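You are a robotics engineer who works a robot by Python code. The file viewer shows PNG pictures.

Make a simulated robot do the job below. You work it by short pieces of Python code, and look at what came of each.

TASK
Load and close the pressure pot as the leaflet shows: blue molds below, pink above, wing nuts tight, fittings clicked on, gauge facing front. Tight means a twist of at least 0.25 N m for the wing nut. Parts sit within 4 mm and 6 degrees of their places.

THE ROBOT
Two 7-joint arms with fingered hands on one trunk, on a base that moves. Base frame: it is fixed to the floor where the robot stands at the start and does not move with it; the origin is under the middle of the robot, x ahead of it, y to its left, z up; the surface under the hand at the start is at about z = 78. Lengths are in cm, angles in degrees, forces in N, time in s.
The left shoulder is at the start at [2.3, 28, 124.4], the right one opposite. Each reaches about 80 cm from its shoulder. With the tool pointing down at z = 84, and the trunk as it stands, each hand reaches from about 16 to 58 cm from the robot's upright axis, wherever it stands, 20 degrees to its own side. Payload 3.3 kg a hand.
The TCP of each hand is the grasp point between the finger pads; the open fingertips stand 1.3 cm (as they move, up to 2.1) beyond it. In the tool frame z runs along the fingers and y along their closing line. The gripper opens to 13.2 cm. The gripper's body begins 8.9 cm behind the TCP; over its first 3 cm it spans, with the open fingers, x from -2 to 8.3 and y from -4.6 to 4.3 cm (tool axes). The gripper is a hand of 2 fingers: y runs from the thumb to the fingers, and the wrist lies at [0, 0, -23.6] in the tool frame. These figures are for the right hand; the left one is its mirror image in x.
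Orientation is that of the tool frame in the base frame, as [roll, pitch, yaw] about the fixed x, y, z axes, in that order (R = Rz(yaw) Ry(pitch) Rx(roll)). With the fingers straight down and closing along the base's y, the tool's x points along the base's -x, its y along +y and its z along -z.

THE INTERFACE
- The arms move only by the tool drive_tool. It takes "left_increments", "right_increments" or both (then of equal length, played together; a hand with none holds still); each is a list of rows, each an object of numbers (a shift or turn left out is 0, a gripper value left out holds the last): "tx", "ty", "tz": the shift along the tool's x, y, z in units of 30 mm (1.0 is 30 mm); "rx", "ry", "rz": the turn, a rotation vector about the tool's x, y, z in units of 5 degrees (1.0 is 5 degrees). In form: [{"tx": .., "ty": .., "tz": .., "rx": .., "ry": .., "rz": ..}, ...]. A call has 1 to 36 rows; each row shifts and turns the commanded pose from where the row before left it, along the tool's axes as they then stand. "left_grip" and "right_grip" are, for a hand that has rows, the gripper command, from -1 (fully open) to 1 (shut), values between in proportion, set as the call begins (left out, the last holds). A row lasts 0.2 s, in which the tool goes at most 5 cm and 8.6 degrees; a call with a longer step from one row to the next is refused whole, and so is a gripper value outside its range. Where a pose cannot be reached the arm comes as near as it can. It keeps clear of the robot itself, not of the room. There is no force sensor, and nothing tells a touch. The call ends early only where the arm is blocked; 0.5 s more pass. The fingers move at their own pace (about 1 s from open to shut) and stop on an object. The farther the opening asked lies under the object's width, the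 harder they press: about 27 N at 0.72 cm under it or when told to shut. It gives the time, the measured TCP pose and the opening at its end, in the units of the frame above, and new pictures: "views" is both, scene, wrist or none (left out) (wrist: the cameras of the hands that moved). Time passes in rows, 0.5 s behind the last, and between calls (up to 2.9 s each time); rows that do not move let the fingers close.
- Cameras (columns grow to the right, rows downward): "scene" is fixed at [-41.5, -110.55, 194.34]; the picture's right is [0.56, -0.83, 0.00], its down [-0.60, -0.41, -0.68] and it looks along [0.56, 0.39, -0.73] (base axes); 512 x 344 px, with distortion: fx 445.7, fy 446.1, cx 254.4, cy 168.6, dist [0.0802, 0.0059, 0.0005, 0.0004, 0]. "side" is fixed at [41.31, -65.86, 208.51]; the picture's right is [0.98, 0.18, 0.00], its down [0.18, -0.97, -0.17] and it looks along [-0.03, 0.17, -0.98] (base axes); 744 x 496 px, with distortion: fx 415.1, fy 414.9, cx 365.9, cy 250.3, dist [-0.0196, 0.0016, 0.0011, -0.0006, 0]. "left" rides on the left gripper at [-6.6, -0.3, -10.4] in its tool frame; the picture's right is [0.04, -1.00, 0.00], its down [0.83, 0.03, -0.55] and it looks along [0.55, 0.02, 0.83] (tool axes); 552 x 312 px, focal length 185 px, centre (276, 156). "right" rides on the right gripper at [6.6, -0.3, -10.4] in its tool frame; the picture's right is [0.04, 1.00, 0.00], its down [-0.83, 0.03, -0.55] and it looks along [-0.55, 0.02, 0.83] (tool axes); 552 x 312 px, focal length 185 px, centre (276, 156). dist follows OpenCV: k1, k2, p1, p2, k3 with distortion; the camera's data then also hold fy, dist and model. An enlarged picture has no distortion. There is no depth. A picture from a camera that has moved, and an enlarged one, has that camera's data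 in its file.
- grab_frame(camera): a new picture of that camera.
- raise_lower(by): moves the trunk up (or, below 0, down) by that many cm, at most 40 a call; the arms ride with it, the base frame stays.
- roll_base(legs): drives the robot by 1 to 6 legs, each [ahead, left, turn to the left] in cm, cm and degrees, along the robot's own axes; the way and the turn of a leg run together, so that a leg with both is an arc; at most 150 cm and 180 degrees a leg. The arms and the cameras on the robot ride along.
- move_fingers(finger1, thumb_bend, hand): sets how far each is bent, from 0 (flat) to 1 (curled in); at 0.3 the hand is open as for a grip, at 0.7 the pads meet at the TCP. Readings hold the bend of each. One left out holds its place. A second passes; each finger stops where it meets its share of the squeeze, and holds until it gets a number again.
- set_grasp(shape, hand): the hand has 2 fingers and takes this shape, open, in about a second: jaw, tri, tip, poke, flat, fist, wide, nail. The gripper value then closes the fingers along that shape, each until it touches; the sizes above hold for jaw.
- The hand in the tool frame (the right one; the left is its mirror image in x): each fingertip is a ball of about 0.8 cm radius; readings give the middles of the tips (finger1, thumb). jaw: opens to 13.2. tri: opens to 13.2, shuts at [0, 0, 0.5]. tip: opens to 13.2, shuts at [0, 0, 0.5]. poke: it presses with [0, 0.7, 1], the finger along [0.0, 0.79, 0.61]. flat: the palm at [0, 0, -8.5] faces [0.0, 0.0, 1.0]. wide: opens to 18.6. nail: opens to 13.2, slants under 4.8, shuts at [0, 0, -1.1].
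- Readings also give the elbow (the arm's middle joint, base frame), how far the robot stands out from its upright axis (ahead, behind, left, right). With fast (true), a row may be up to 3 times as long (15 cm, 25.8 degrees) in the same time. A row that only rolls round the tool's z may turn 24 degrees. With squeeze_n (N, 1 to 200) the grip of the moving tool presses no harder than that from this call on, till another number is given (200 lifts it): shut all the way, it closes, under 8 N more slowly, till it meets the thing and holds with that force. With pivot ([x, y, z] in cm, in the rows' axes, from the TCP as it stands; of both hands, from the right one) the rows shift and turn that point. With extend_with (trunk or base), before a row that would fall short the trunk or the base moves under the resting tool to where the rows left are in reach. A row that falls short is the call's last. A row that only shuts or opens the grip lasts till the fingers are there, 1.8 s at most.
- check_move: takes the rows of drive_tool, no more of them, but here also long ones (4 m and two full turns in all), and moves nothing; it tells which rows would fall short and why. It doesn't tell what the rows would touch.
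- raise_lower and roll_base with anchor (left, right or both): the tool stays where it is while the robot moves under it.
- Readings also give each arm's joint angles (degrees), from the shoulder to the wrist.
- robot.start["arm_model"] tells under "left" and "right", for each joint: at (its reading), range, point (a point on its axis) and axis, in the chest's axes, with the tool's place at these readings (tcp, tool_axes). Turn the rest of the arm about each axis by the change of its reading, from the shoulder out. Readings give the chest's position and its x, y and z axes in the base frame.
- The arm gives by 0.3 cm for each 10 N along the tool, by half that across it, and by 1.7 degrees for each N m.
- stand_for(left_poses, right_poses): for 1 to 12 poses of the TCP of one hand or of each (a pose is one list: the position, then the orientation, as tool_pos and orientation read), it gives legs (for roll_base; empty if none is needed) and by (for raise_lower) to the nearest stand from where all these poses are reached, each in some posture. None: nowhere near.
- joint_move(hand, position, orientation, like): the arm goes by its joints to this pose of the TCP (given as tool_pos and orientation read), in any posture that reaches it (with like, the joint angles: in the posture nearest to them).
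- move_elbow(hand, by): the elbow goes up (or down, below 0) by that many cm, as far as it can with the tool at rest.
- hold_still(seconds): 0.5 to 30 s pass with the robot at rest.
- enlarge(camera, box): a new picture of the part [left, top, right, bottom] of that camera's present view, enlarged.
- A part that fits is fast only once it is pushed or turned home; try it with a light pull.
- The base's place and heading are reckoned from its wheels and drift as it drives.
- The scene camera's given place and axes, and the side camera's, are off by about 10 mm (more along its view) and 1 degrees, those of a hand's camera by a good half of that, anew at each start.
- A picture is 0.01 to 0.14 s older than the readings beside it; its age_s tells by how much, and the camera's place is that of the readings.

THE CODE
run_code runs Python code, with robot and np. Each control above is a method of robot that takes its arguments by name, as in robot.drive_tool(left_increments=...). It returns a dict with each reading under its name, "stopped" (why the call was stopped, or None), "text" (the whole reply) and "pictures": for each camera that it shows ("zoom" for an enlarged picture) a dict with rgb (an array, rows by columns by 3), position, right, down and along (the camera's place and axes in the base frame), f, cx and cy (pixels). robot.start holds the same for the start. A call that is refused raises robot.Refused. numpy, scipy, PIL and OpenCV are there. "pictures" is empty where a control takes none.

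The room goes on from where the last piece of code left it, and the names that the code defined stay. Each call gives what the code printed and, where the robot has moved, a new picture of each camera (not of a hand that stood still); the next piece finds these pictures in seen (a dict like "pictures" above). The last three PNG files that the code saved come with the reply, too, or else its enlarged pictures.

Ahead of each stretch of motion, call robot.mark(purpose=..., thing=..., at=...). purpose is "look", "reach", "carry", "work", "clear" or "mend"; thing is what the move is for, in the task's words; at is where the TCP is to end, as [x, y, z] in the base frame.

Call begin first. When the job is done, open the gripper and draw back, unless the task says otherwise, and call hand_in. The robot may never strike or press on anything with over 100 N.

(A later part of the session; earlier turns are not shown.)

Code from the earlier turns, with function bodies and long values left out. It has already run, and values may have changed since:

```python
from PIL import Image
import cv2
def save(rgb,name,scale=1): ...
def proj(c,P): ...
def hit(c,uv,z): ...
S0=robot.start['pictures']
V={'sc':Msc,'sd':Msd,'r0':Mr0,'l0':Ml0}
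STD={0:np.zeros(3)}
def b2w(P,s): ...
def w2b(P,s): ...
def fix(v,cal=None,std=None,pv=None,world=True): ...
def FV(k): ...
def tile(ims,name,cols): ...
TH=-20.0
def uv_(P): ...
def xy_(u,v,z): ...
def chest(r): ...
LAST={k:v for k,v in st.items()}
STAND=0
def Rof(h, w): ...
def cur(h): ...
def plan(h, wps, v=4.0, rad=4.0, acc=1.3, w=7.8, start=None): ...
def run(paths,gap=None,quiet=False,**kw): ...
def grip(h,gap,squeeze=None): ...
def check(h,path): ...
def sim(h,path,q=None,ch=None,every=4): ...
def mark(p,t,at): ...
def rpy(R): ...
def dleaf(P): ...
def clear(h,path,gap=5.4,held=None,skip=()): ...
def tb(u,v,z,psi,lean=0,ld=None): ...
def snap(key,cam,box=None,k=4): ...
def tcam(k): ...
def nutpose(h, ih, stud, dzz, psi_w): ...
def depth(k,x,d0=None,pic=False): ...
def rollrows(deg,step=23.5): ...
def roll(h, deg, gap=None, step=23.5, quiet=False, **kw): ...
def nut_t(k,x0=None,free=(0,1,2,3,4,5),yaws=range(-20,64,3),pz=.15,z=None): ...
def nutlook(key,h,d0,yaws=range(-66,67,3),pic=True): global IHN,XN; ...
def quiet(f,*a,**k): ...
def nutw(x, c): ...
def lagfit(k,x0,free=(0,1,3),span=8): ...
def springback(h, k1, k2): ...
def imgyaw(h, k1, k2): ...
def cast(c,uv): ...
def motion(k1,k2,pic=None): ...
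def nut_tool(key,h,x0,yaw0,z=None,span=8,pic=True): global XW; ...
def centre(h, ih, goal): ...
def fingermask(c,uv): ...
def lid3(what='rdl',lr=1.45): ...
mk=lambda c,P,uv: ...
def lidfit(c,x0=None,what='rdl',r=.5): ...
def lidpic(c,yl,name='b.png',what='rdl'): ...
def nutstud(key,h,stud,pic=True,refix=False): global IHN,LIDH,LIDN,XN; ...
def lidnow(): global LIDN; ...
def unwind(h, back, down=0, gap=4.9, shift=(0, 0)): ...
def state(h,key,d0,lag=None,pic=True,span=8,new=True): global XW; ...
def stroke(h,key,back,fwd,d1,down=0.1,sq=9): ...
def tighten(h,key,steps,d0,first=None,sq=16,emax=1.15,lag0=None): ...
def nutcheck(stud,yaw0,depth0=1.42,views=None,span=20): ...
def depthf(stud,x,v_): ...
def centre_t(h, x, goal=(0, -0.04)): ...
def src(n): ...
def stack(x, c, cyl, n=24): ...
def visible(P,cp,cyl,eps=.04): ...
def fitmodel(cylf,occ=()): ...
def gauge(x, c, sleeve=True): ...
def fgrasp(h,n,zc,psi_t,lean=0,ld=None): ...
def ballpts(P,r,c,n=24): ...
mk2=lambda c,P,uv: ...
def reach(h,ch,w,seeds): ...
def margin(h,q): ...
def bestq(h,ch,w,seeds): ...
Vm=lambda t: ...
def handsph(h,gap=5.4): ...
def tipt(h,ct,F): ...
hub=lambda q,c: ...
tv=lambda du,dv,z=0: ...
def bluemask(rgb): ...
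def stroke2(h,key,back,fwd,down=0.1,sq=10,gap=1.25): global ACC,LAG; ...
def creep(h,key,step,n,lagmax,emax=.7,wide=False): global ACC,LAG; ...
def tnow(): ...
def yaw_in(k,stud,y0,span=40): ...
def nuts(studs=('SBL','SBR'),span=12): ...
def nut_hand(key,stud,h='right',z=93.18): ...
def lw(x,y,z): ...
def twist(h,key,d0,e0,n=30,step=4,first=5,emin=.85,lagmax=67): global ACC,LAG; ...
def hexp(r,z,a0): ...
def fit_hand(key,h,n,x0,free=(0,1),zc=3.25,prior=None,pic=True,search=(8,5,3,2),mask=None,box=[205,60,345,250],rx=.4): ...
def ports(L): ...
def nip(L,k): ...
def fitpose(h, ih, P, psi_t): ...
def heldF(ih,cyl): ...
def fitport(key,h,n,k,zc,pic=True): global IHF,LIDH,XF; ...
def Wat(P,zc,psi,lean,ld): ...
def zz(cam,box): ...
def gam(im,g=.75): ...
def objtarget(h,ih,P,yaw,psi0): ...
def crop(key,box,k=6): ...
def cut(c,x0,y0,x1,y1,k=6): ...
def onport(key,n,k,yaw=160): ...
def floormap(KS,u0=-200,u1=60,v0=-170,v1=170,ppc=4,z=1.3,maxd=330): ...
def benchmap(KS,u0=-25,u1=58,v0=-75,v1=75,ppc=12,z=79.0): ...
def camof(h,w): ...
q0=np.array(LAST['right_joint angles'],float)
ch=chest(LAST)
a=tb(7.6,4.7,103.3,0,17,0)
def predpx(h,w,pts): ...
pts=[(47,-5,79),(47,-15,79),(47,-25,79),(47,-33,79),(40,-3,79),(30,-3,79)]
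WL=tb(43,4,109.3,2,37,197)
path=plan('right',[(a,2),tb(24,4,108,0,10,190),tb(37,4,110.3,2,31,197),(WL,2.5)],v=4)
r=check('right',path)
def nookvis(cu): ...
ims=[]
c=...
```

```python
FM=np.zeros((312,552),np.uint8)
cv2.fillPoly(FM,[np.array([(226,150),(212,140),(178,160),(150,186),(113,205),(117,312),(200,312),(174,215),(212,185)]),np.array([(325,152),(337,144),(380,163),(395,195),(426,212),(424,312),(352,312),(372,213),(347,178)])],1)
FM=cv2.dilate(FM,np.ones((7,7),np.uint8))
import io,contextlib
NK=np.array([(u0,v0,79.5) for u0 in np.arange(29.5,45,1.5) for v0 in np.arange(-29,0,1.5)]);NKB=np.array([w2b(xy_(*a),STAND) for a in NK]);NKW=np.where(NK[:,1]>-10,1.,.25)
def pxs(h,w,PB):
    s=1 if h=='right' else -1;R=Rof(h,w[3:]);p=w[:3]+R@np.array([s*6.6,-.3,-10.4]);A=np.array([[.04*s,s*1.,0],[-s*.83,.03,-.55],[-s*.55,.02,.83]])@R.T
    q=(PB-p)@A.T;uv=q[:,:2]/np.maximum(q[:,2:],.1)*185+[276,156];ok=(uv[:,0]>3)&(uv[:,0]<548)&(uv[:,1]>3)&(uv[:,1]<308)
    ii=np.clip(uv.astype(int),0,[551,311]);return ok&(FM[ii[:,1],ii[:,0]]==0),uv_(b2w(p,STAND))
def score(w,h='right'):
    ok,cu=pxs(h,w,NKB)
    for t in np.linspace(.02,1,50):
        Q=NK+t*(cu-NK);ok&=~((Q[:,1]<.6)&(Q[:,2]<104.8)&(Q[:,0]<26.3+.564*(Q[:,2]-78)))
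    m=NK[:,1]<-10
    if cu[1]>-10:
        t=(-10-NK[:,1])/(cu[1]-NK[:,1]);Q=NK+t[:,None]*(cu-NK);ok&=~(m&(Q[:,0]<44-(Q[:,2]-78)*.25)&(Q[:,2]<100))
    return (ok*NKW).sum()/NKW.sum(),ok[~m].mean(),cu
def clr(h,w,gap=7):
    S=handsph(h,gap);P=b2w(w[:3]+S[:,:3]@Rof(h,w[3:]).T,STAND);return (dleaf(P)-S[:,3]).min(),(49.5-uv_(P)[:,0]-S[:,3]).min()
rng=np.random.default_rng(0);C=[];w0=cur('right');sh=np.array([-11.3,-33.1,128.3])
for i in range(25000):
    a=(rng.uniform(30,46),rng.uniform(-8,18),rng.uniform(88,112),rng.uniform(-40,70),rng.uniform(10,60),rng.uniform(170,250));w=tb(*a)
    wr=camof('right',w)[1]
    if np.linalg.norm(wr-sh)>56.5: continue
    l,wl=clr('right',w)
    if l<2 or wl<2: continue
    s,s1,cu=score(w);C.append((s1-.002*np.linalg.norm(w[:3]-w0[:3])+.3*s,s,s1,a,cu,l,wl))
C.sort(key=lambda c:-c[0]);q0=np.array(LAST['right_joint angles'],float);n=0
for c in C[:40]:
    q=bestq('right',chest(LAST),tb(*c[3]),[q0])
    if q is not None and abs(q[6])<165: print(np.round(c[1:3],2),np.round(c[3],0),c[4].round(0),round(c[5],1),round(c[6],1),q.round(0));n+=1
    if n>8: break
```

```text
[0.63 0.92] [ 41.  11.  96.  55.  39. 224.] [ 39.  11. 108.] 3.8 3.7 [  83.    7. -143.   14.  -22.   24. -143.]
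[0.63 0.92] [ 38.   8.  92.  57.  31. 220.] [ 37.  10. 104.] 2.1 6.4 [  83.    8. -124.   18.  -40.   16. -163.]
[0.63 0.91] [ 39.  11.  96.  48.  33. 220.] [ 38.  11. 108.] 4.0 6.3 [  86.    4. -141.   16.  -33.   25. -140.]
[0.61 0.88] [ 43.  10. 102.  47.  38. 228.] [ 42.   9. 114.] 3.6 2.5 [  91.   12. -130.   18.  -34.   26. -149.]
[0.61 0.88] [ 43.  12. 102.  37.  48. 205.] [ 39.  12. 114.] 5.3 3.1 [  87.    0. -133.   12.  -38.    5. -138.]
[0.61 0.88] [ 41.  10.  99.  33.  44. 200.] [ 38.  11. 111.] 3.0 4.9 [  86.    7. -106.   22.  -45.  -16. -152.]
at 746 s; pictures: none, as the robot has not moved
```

```python
WL2=tb(40.3,10,98,41,42,211);print(score(WL2),clr('right',WL2))
path=plan('right',[tb(41,9,106,22,41,205),(WL2,2)],v=3)
clear('right',path,gap=7.0);r=check('right',path);sim('right',path,every=1)
```

```text
(np.float64(0.5964523281596452), np.float64(0.8701298701298701), array([ 37.69850407,  10.12153628, 110.04273423])) (np.float64(2.8521048856250086), np.float64(5.406816115713932))
clear {'leaf': (2.4, 5, [41.0, 10.0, 100.0])}
check 9 every row is in reach
right fingertips at the last pose, as now bent (base frame): [[78.2, -43.7, 97.8], [75.4, -35.5, 96.8]]
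0 [ 77.1 -45.7 109.  -16.1 -37.3   1.4] [ 105.   14. -129.   37.  -56.    7. -109.] 0.01 elbow [ 41. -55. 134.]
1 [ 77.1 -44.5 108.3 -11.7 -38.2   0.2] [ 105.   14. -129.   39.  -53.    5. -111.] 0.0 elbow [ 41. -55. 134.]
2 [ 77.  -42.7 107.2  -5.2 -39.4  -1.6] [ 104.   13. -130.   41.  -50.    4. -114.] 0.0 elbow [ 41. -55. 133.]
3 [ 76.9 -41.4 105.7   1.  -40.3  -3.2] [ 103.   13. -131.   43.  -47.    2. -117.] 0.0 elbow [ 41. -55. 133.]
4 [ 76.9 -40.6 104.    6.4 -40.8  -4.6] [ 101.   13. -133.   44.  -43.    1. -120.] 0.0 elbow [ 41. -55. 132.]
5 [ 76.8 -40.2 102.2  11.1 -41.   -5.7] [  99.   13. -134.   45.  -40.    0. -123.] 0.0 elbow [ 42. -55. 131.]
6 [ 76.7 -40.  100.4  15.3 -41.1  -6.7] [  97.   13. -136.   45.  -37.   -0. -125.] 0.0 elbow [ 42. -55. 130.]
7 [ 76.6 -39.7  98.7  19.2 -41.2  -7.6] [  96.   13. -137.   44.  -34.   -0. -128.] 0.0 elbow [ 42. -55. 129.]
8 [ 76.6 -39.6  98.   21.  -41.2  -8. ] [  95.   12. -138.   44.  -33.   -1. -129.] 0.01 elbow [ 42. -55. 128.]
at 746 s; pictures: scene, side
```

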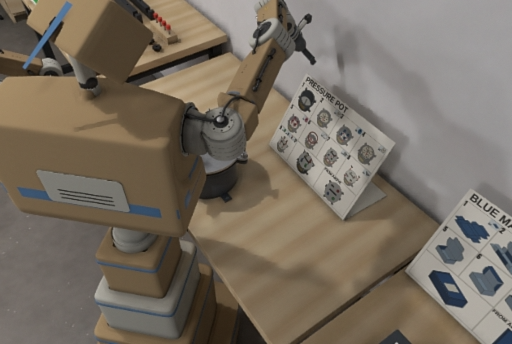

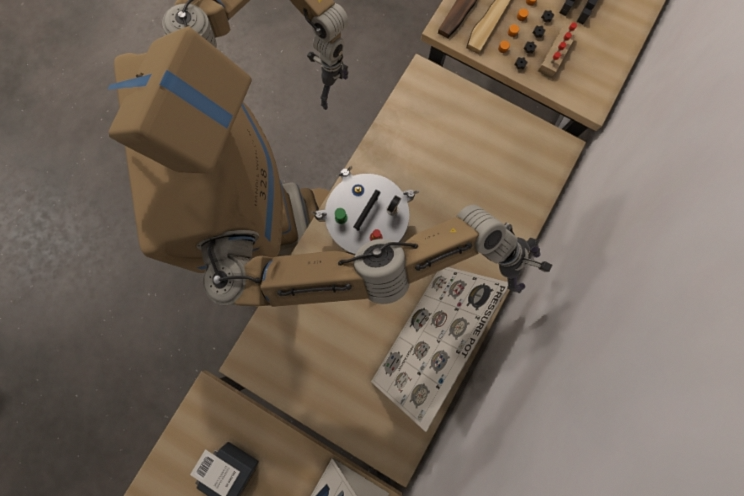

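```python
mark('look','blue fitting',WL2)
run({'right':path},squeeze_n=7)
c=snap('lk10','right',None,3.5);save(np.asarray(gam(Image.fromarray(np.asarray(c['rgb']).astype(np.uint8)))),'a.png')
```

```text
right t 749.4 meas [ 76.39 -39.75  97.73  21.17 -41.25  -7.97] err [-0.23 -0.15 -0.27  0.16 -0.03  0.05] gap 7.02 q [92.5, 15.8, -125.9, 45.1, -37.4, -7.2, -138.1] elb [41.68, -56.37, 127.7]
at 749 s; pictures: scene, right, side, a.png
```

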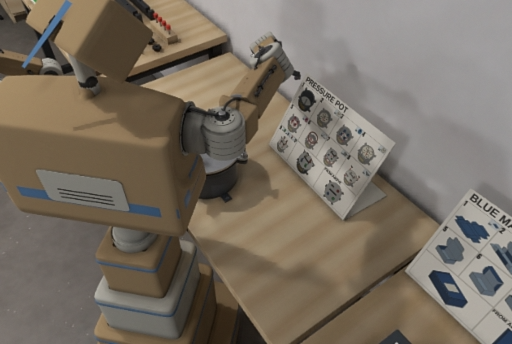

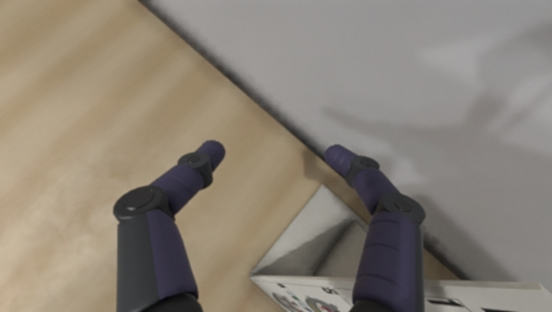

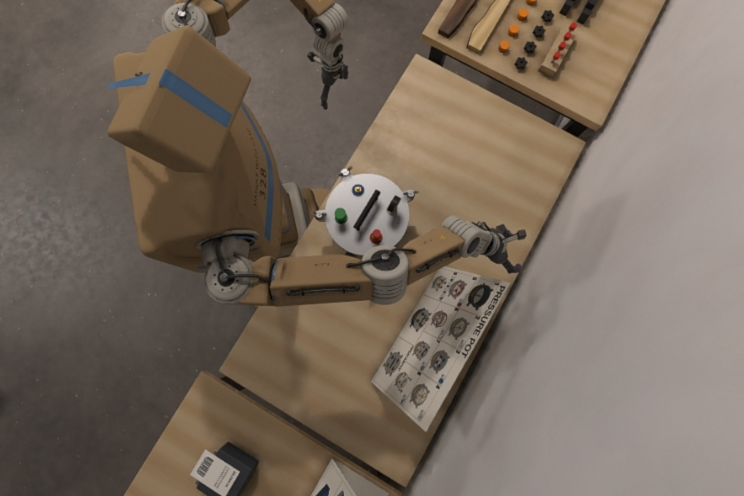

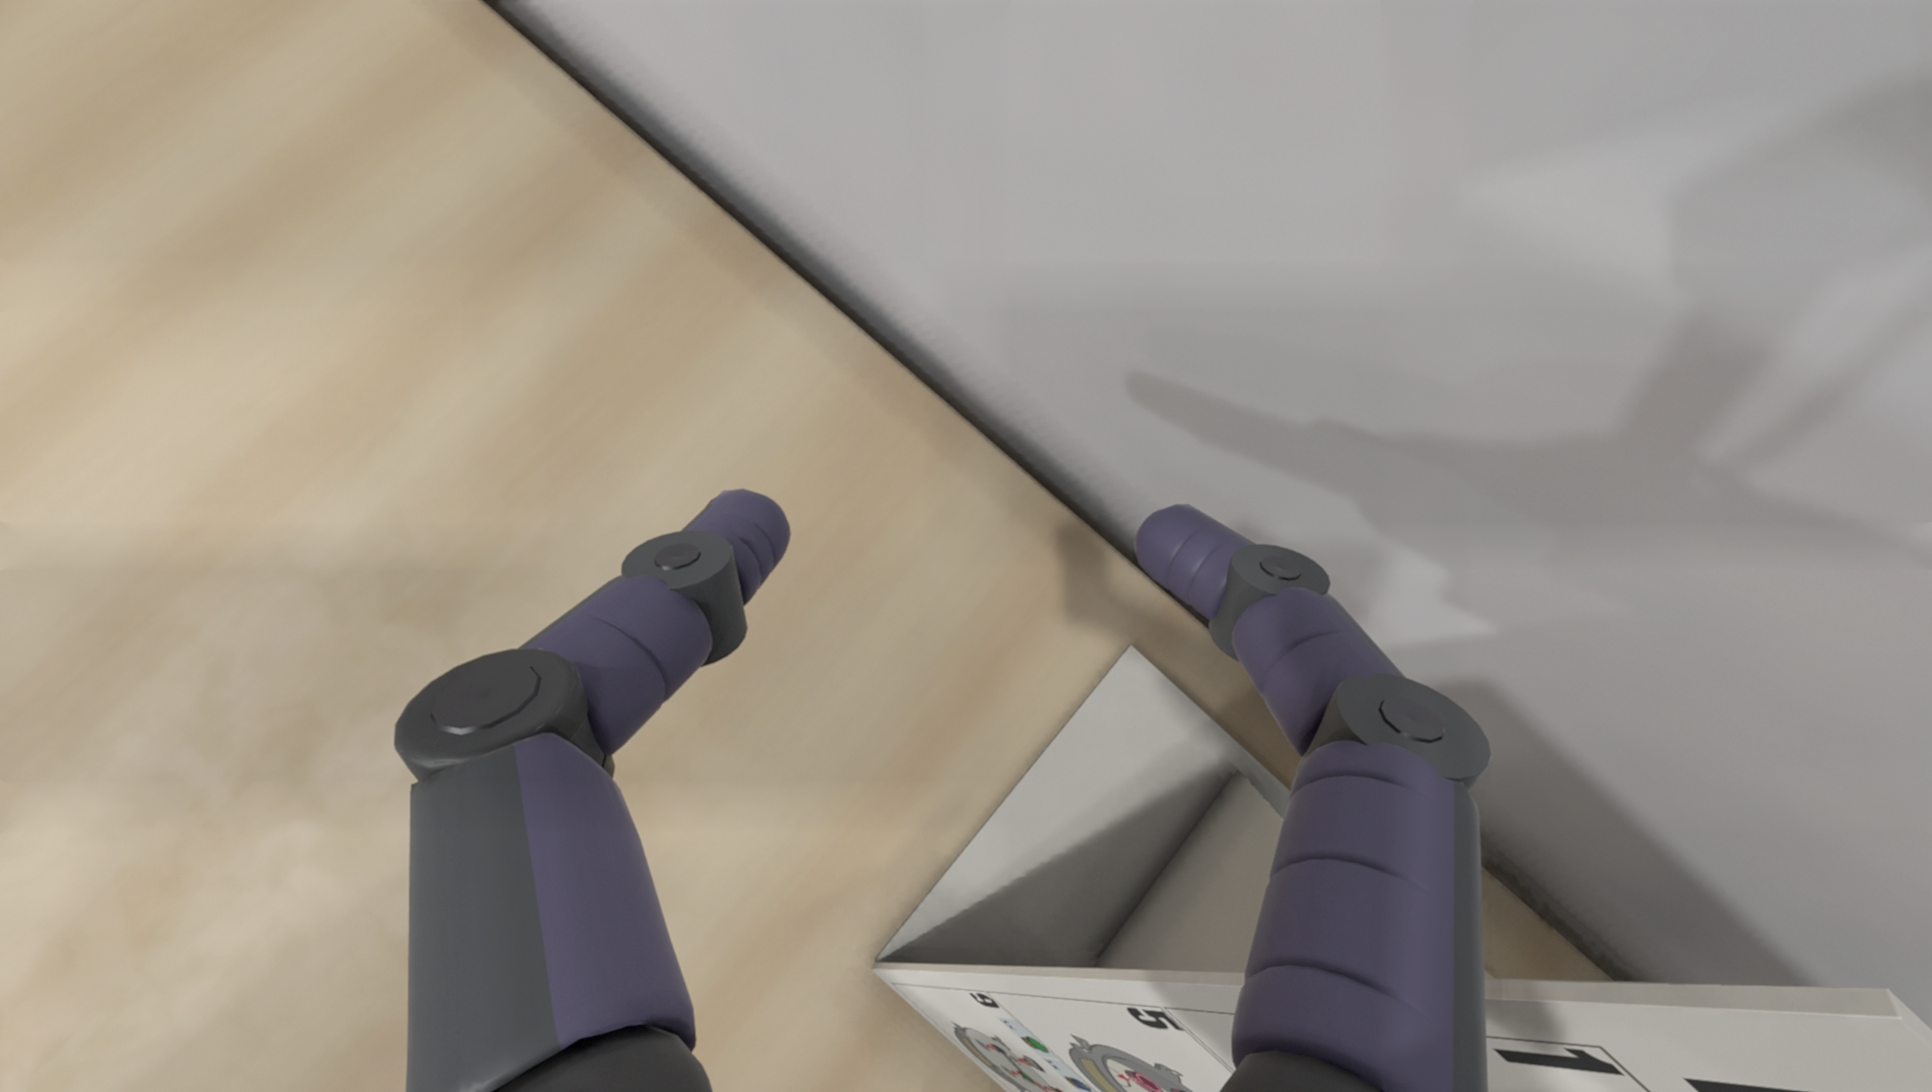

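```python
sd=dict(S0['side']);sd['name']='side';sd=fix(sd);sc=dict(S0['scene']);sc['name']='scene';sc=fix(sc)
for z in(78,82,86): print(z,uv_(hit(sd,(201,372),z)).round(1),uv_(hit(sd,(402,493),z)).round(1),uv_(hit(sc,(405,268),z)).round(1))
WL3=tb(-29,-60,86,-180)
path=plan('right',[(tb(33,10,105,30,32,208),3),tb(20,-3,107,0,10,200),tb(17,-28,98,-40),tb(2,-54,91,-110),tb(-20,-61,88,-165),WL3],v=4.5,rad=7)
print(len(path));clear('right',path,gap=7.0);r=check('right',path);sim('right',path,every=3)
```

```text
78 [-21.  -65.5  78. ] [ 49.1 -64.4  78. ] [ 28.7 -64.4  78. ]
82 [-19.9 -64.3  82. ] [ 48.1 -63.3  82. ] [ 26.1 -65.5  82. ]
86 [-18.8 -63.1  86. ] [ 47.1 -62.1  86. ] [ 23.5 -66.6  86. ]
35
clear {'leaf': (2.8, 5, [40.0, 10.0, 99.0])}
check 35 right hand would fall short: row 17, 18, 19, 20, 21, 22, 23, 24, 25, 26, 27, 28, 29, 30, 31, 32, 33, 34, 35 (row 17: joint 3, 5 at its end (1 is at the shoulder); short by 3.0 cm and 7.0 degrees; another posture of the arm reaches the last pose; with extend_with the robot looks for a place from which the rows are in reach)
right fingertips at the last pose, as now bent (base frame): [[-11.2, -77.7, 85.3], [-14.1, -85.9, 85.4]]
0 [ 76.  -39.4  98.6  20.1 -40.4  -7.7] [  93.   15. -125.   44.  -39.   -6. -138.] 0.0 elbow [ 42. -55. 128.]
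3 [ 70.2 -37.8 104.   10.5 -32.3  -4.8] [ 103.   15. -117.   54.  -58.   -4. -124.] 0.0 elbow [ 41. -56. 133.]
6 [ 60.4 -41.5 106.1  -6.9 -19.5  -1.9] [ 108.   25. -106.   76.  -78.   -1.  -98.] 0.0 elbow [ 42. -61. 136.]
9 [ 51.3 -48.7 105.4 -26.6  -8.5  -0. ] [ 113.   39. -108.  102.  -83.    8.  -68.] 0.0 elbow [ 41. -68. 137.]
12 [ 45.6 -59.7 101.  -46.4  -3.4   0. ] [ 111.   62. -109.  121.  -84.    4.  -52.] 0.0 elbow [ 37. -79. 133.]
15 [ 39.  -69.5  97.2 -68.2  -0.1   0. ] [ 136.   85. -141.  131.  -84.   -0.  -43.] 0.0 elbow [ 29. -87. 130.]
16 [ 36.5 -71.7  96.4 -75.8   0.    0. ] [ 139.   85. -147.  135.  -84.   -3.  -32.] 1.68 elbow [ 29. -87. 130.]
17 [ 34.1 -73.8  95.7 -83.4   0.    0. ] [ 170.   72. -147.  144.  -84.   29.  -10.] 16.45 elbow [ 28. -86. 138.]
18 [ 31.6 -75.9  94.9 -91.    0.    0. ] [ 170.   71. -147.  144.  -84.   33.   -2.] 18.58 elbow [ 28. -85. 139.]
19 [ 29.1 -78.   94.1 -98.6   0.    0. ] [ 170.   69. -147.  144.  -84.   36.    6.] 20.9 elbow [ 28. -85. 140.]
20 [  26.6  -80.1   93.4 -106.2    0.     0. ] [ 170.   68. -147.  144.  -84.   39.   14.] 23.34 elbow [ 28. -85. 140.]
21 [  24.1  -82.2   92.6 -113.8    0.     0. ] [ 170.   67. -147.  144.  -84.   41.   22.] 25.9 elbow [ 28. -84. 141.]
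22 [  21.5  -84.2   91.9 -121.4    0.     0. ] [ 170.   66. -147.  144.  -84.   44.   29.] 28.48 elbow [ 28. -84. 141.]
23 [  18.8  -85.6   91.2 -129.     0.     0. ] [ 170.   65. -147.  144.  -84.   46.   37.] 30.74 elbow [ 28. -84. 141.]
24 [  15.9  -86.4   90.7 -136.6    0.     0. ] [ 170.   65. -147.  144.  -84.   48.   45.] 32.66 elbow [ 28. -84. 142.]
25 [  12.8  -86.4   90.2 -144.2    0.     0. ] [ 170.   65. -147.  144.  -84.   51.   52.] 34.28 elbow [ 28. -84. 141.]
26 [   9.6  -86.3   89.8 -151.8    0.     0. ] [ 170.   66. -147.  144.  -84.   53.   60.] 35.93 elbow [ 28. -84. 141.]
27 [   6.4  -86.2   89.4 -159.5    0.     0. ] [ 170.   66. -147.  144.  -84.   55.   67.] 37.71 elbow [ 28. -84. 141.]
28 [   3.2  -86.    89.  -167.1    0.     0. ] [ 170.   67. -147.  144.  -84.   57.   75.] 39.61 elbow [ 28. -84. 141.]
29 [   0.   -85.9   88.6 -174.7    0.     0. ] [ 170.   67. -147.  144.  -84.   59.   82.] 41.61 elbow [ 28. -84. 140.]
30 [  -3.3  -85.6   88.1 -182.3    0.     0. ] [ 170.   68. -147.  144.  -84.   61.   90.] 43.71 elbow [ 28. -85. 140.]
31 [  -6.9  -84.4   87.4 -189.7    0.     0. ] [ 170.   70. -147.  144.  -84.   63.   98.] 45.91 elbow [ 28. -85. 139.]
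32 [  -9.8  -83.    86.6 -195.2    0.     0. ] [ 170.   71. -147.  144.  -84.   64.  103.] 47.67 elbow [ 28. -85. 139.]
33 [ -11.7  -82.1   86.2 -198.6    0.     0. ] [ 170.   72. -147.  144.  -84.   64.  107.] 48.83 elbow [ 28. -86. 138.]
34 [ -12.4  -81.7   86.  -200.     0.     0. ] [ 170.   73. -147.  144.  -84.   65.  108.] 49.32 elbow [ 28. -86. 138.]
at 749 s; pictures: scene, side
```

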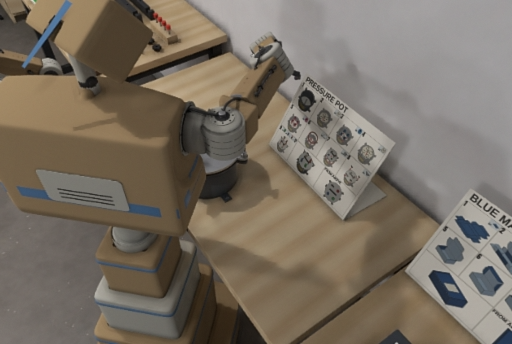

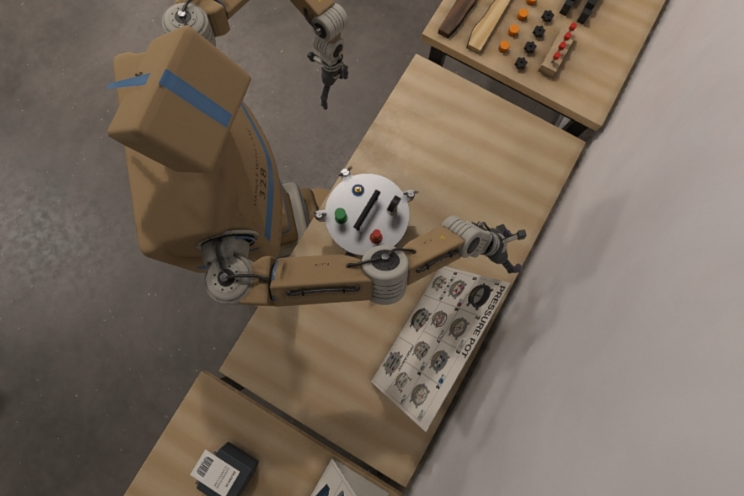

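```python
from PIL import ImageDraw
def ortho(k,u0=-150,u1=20,v0=-90,v1=70,ppc=4,z=1.3):
    us=np.arange(u1,u0,-1/ppc);vs=np.arange(v1,v0,-1/ppc);UU,VV=np.meshgrid(us,vs,indexing='ij')
    o=xy_(0,0,z);P=o+UU[...,None]*(xy_(1,0,z)-o)+VV[...,None]*(xy_(0,1,z)-o);c=FV(k);uv=proj(c,P).astype(np.float32);uv[(P-np.array(c['position']))@np.array(c['along'])<5]=-99
    im=gam(Image.fromarray(cv2.remap(np.asarray(c['rgb']).astype(np.uint8),uv[...,0],uv[...,1],cv2.INTER_LINEAR)),.7);D=ImageDraw.Draw(im);px=lambda u,v:((v1-v)*ppc,(u1-u)*ppc)
    for u in range(-200,61,25):
        for v in range(-150,151,25): D.text((px(u,v)[0]-3,px(u,v)[1]-5),'+'+('%d,%d'%(u,v) if u%50==0 and v%50==0 else ''),fill=(0,255,255))
    b=uv_(b2w(np.r_[LAST['robot x, y, heading'][:2],0],STAND));hd=np.radians(LAST['robot x, y, heading'][2]+STD[STAND][2]-TH)
    D.line([px(b[0]+a*np.cos(hd)-l*np.sin(hd),b[1]+a*np.sin(hd)+l*np.cos(hd)) for a,l in[(28,25),(28,-25),(-28,-25),(-28,25),(28,25)]],fill=(255,255,0));D.text((5,5),k,fill=(255,255,0))
    return im
tile([ortho(k) for k in('cs1','cd1','cl1','fg4','lk7','lk5')],'a.png',3)
```

```text
at 749 s; pictures: a.png
```

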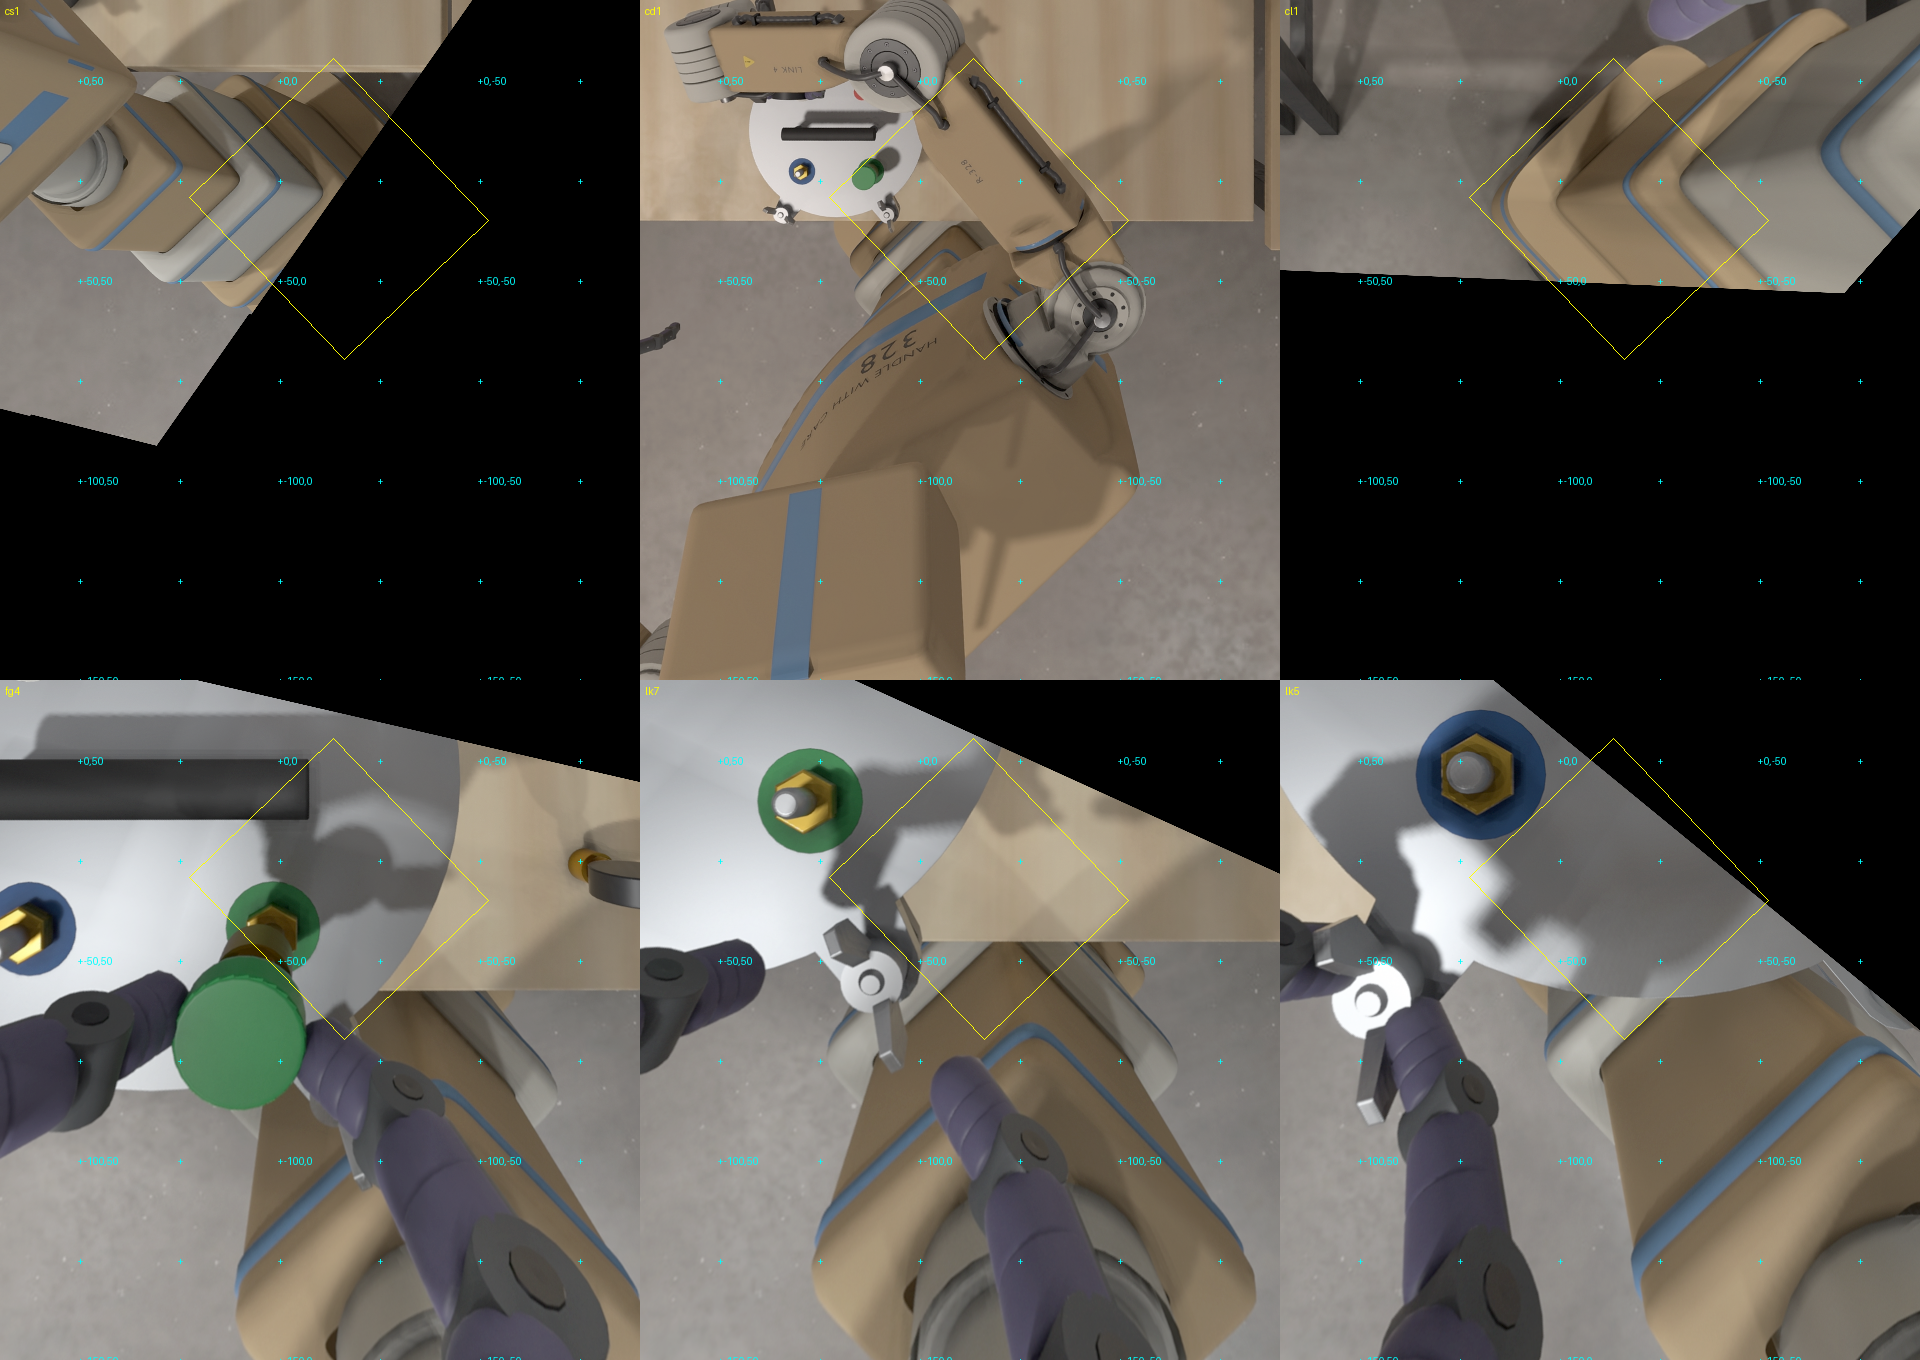

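```python
WL3=tb(19,-23,93,10,48,195)
pr=plan('right',[(tb(32,10,104,32,42,208),3),tb(23,-4,102,20,45,200),WL3],v=4.2,rad=7)
print(len(pr));clear('right',pr,gap=7.0);r=check('right',pr);sim('right',pr,every=3)
WL4=tb(-58,40,85,88,8,88)
pl=plan('left',[WL4],v=4);print(len(pl));r=check('left',pl);sim('left',pl,every=3)
G=np.array([(u,v,1.3) for u in range(-140,-54,5) for v in range(-55,16,5)]);print(pxs('left',WL4,np.array([w2b(xy_(*a),STAND) for a in G]))[0].mean())
```

```text
15
clear {'leaf': (2.8, 5, [40.0, 10.0, 98.0])}
check 15 right hand would fall short: row 11, 12, 13, 14 (row 11: joint 3, 5 at its end (1 is at the shoulder); short by 1.1 cm and 1.0 degrees; another posture of the arm reaches the last pose; with extend_with the robot looks for a place from which the rows are in reach)
right fingertips at the last pose, as now bent (base frame): [[45.0, -67.7, 92.1], [46.2, -59.1, 92.7]]
0 [ 76.  -39.4  98.5  20.3 -41.3  -7.8] [  93.   16. -125.   46.  -38.   -7. -137.] 0.0 elbow [ 42. -56. 128.]
3 [ 69.5 -37.7 102.9  13.  -41.7  -6. ] [ 102.   20. -118.   71.  -54.  -21. -118.] 0.01 elbow [ 42. -58. 133.]
6 [ 59.8 -43.7 102.6   3.8 -43.9  -1.9] [ 104.   29. -116.  106.  -75.  -37.  -82.] 0.01 elbow [ 42. -62. 134.]
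9 [ 52.2 -52.3  99.   -3.3 -45.9   1.4] [ 108.   23. -138.  132.  -84.  -48.  -36.] 0.0 elbow [ 42. -60. 135.]
10 [ 50.2 -55.5  97.3  -5.2 -46.5   2.2] [ 106.   19. -147.  136.  -84.  -53.  -24.] 0.35 elbow [ 42. -59. 134.]
11 [ 48.3 -58.6  95.6  -7.1 -47.    3. ] [ 103.   30. -147.  138.  -84.  -61.  -29.] 1.53 elbow [ 42. -64. 132.]
12 [ 46.7 -61.1  94.2  -8.6 -47.4   3.6] [  98.   39. -147.  139.  -84.  -70.  -33.] 2.08 elbow [ 42. -68. 129.]
14 [ 45.3 -63.3  93.  -10.  -47.8   4.2] [  88.   66. -142.  140.  -26.  -87. -109.] 0.02 elbow [ 36. -81. 126.]
15
check 15 every row is in reach
left fingertips at the last pose, as now bent (base frame): [[-11.2, 24.4, 84.4], [0.6, 19.7, 84.5]]
0 [ 16.1   7.   83.  158.4   0.1   0.1] [  84.   48. -119.  103.  -58.  -11.    7.] 0.0 elbow [  2.  16. 125.]
3 [ 11.8  10.   83.4 140.4   0.6   1.6] [  87.   57. -124.  106.  -55.   -9.  -18.] 0.0 elbow [ -3.  17. 126.]
6 [  6.4  13.8  83.9 117.8   1.4   3.4] [  91.   69. -129.  106.  -54.   -6.  -52.] 0.0 elbow [ -9.  18. 127.]
9 [ 1.  17.6 84.4 95.2  2.1  5.2] [  96.   79. -133.  101.  -56.   -1.  -88.] 0.0 elbow [-14.  18. 127.]
12 [-4.1 21.2 84.9 73.7  2.8  7. ] [ 100.   86. -134.   93.  -59.    4. -124.] 0.0 elbow [-17.  17. 127.]
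14 [-5.5 22.2 85.  68.   3.   7.4] [ 100.   87. -135.   90.  -60.    6. -133.] 0.01 elbow [-18.  17. 127.]
0.7777777777777778
at 749 s; pictures: scene, side
```

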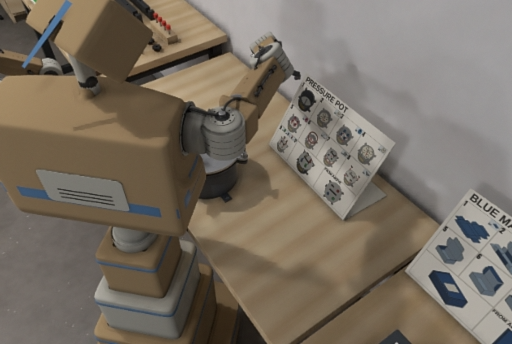

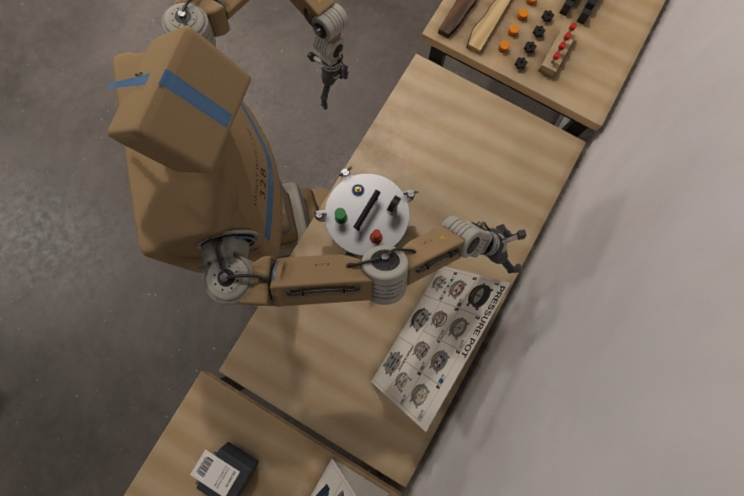

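```python
WL3=tb(23,-10,100,12,42,197)
pr=plan('right',[(tb(32,10,103,32,42,208),3),WL3],v=3,rad=7)
print(len(pr));clear('right',pr,gap=7.0);r=check('right',pr);q=sim('right',pr,every=0);print(q.round(0))
assert 'every row' in r['text']
mark('look','blue fitting',WL4)
run({'right':pr,'left':pl},squeeze_n=7)
c=snap('lk11','left',None,3.5);save(np.asarray(gam(Image.fromarray(np.asarray(c['rgb']).astype(np.uint8)))),'a.png')
```

```text
13
clear {'leaf': (2.8, 5, [40.0, 10.0, 98.0])}
check 13 every row is in reach
right fingertips at the last pose, as now bent (base frame): [[53.3, -56.8, 99.1], [54.2, -48.2, 99.6]]
[ 107.   35. -126.  128.  -83.  -42.  -51.]
right t 753.4 meas [ 53.43 -52.64  99.89  -7.68 -42.21   2.25] err [-0.1  -0.15 -0.11  0.3  -0.27  0.05] gap 7.02 q [111.9, 30.5, -133.2, 129.5, -78.2, -40.7, -47.8] elb [41.51, -64.62, 135.68]
left t 753.4 meas [-5.14 22.18 84.84 68.01  2.87  7.36] err [ 0.37 -0.   -0.16 -0.01 -0.13 -0.06] gap 10.86 q [94.7, 87.6, -128.0, 90.1, -61.5, 5.7, -133.6] elb [-18.01, 16.58, 126.66]
at 753 s; pictures: scene, right, left, side, a.png
```

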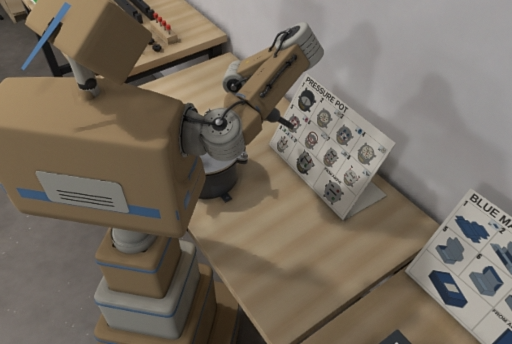

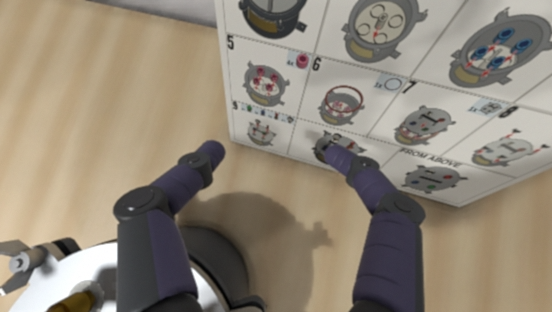

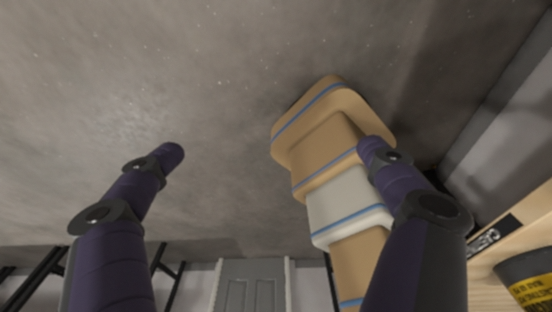

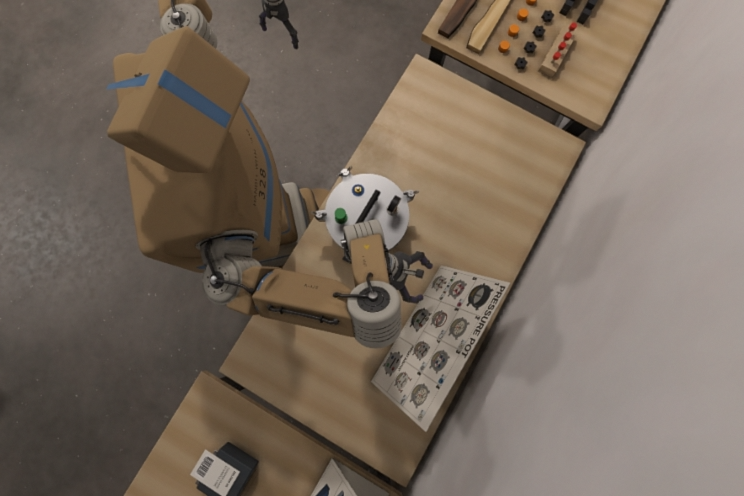

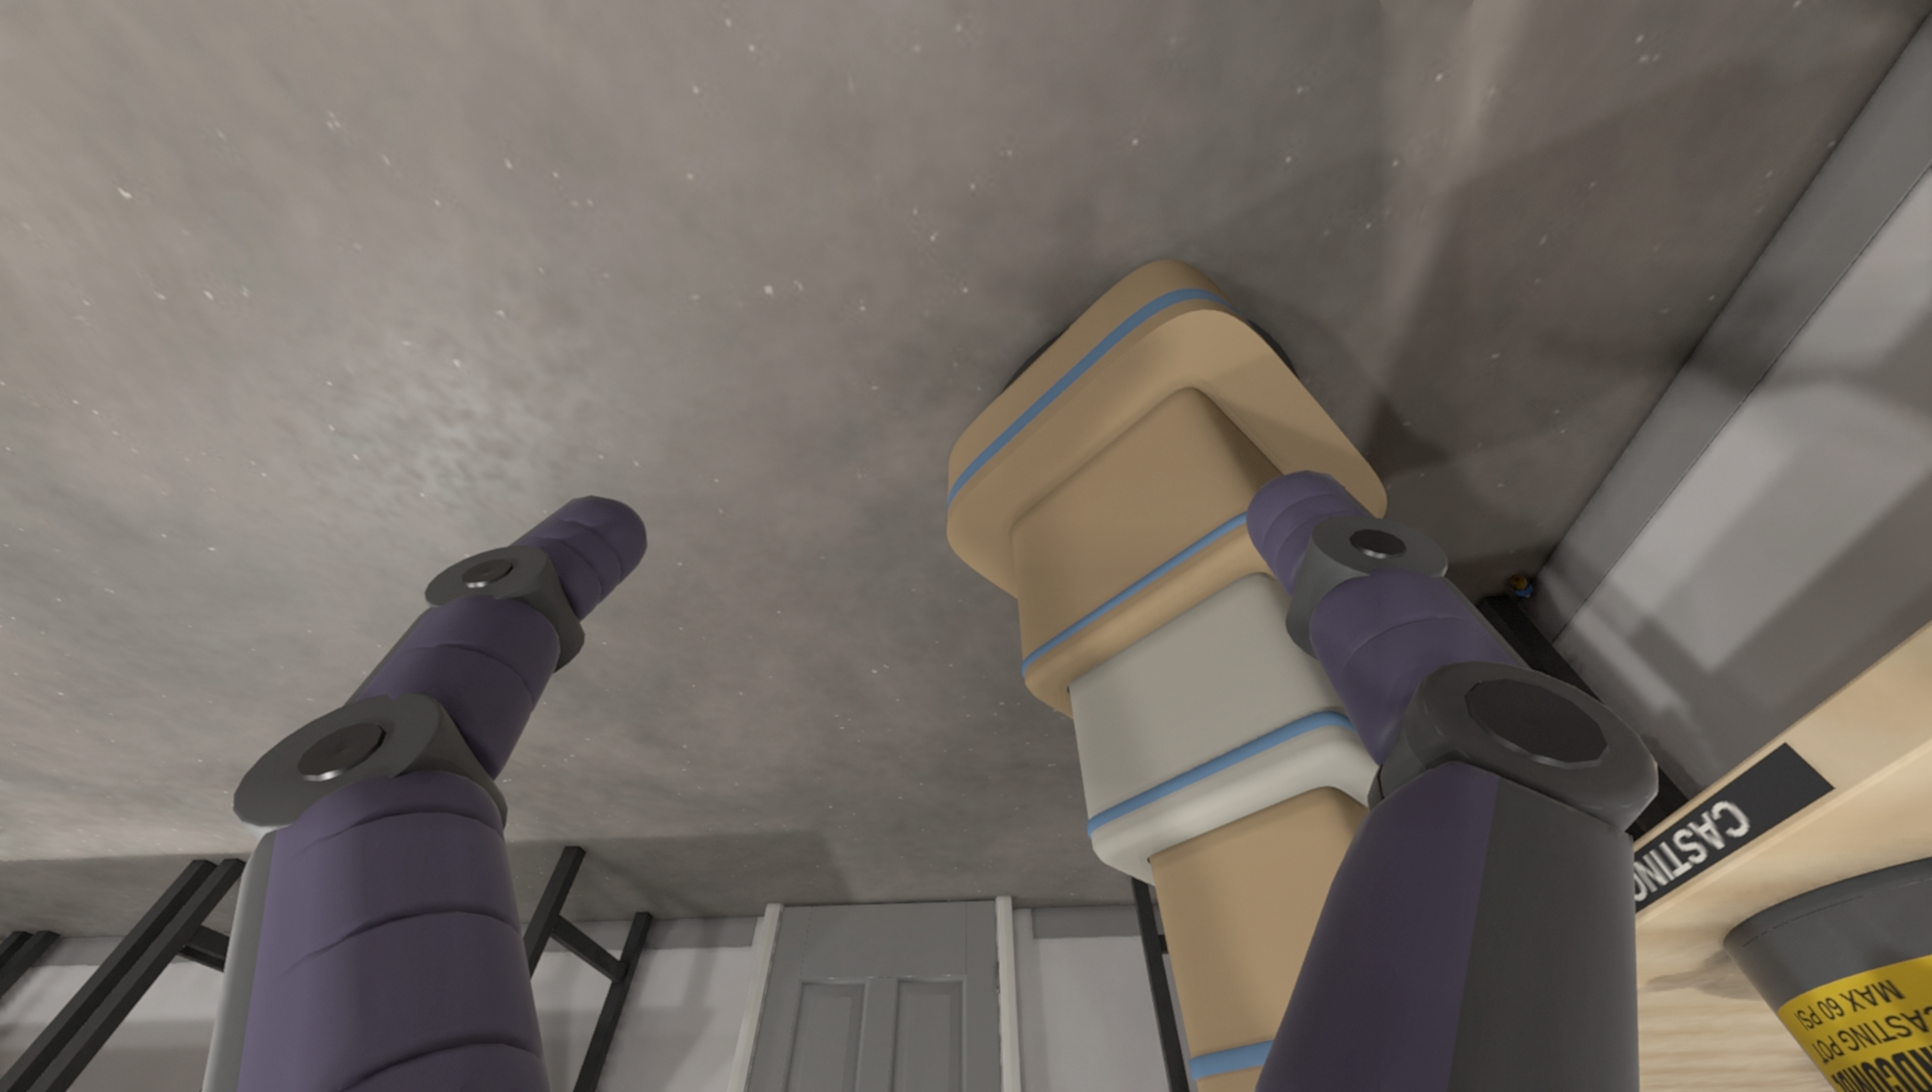

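```python
c=snap('fbf1','left',[405,140,465,195],6)
im=gam(Image.fromarray(np.asarray(c['rgb']).astype(np.uint8)),.55).resize((1440,1320),Image.BICUBIC);im.save('a.png')
c=FV('lk11')
for nm,uv,z in [('fit',(1520,586),1.3),('legA',(1484,599),0),('legB',(1506,594),0),('wall',(1550,552),0),('wall2',(1690,360),0),('wall3',(1910,30),0),('skirt top',(1560,640),10)]:
    print(nm,uv_(hit(c,uv,z)).round(1))
print(uv_(np.array(c['position'])))
```

```text
fit [ 48.  -52.1   1.3]
legA [ 43.9 -56.9   0. ]
legB [ 47.8 -55.7   0. ]
wall [ 50.8 -44.3   0. ]
wall2 [51.8 -4.7  0. ]
wall3 [50.4 35.4  0. ]
skirt top [ 53.4 -58.9  10. ]
[-56.71023364  47.5572005   93.49790391]
at 753 s; pictures: a.png
```

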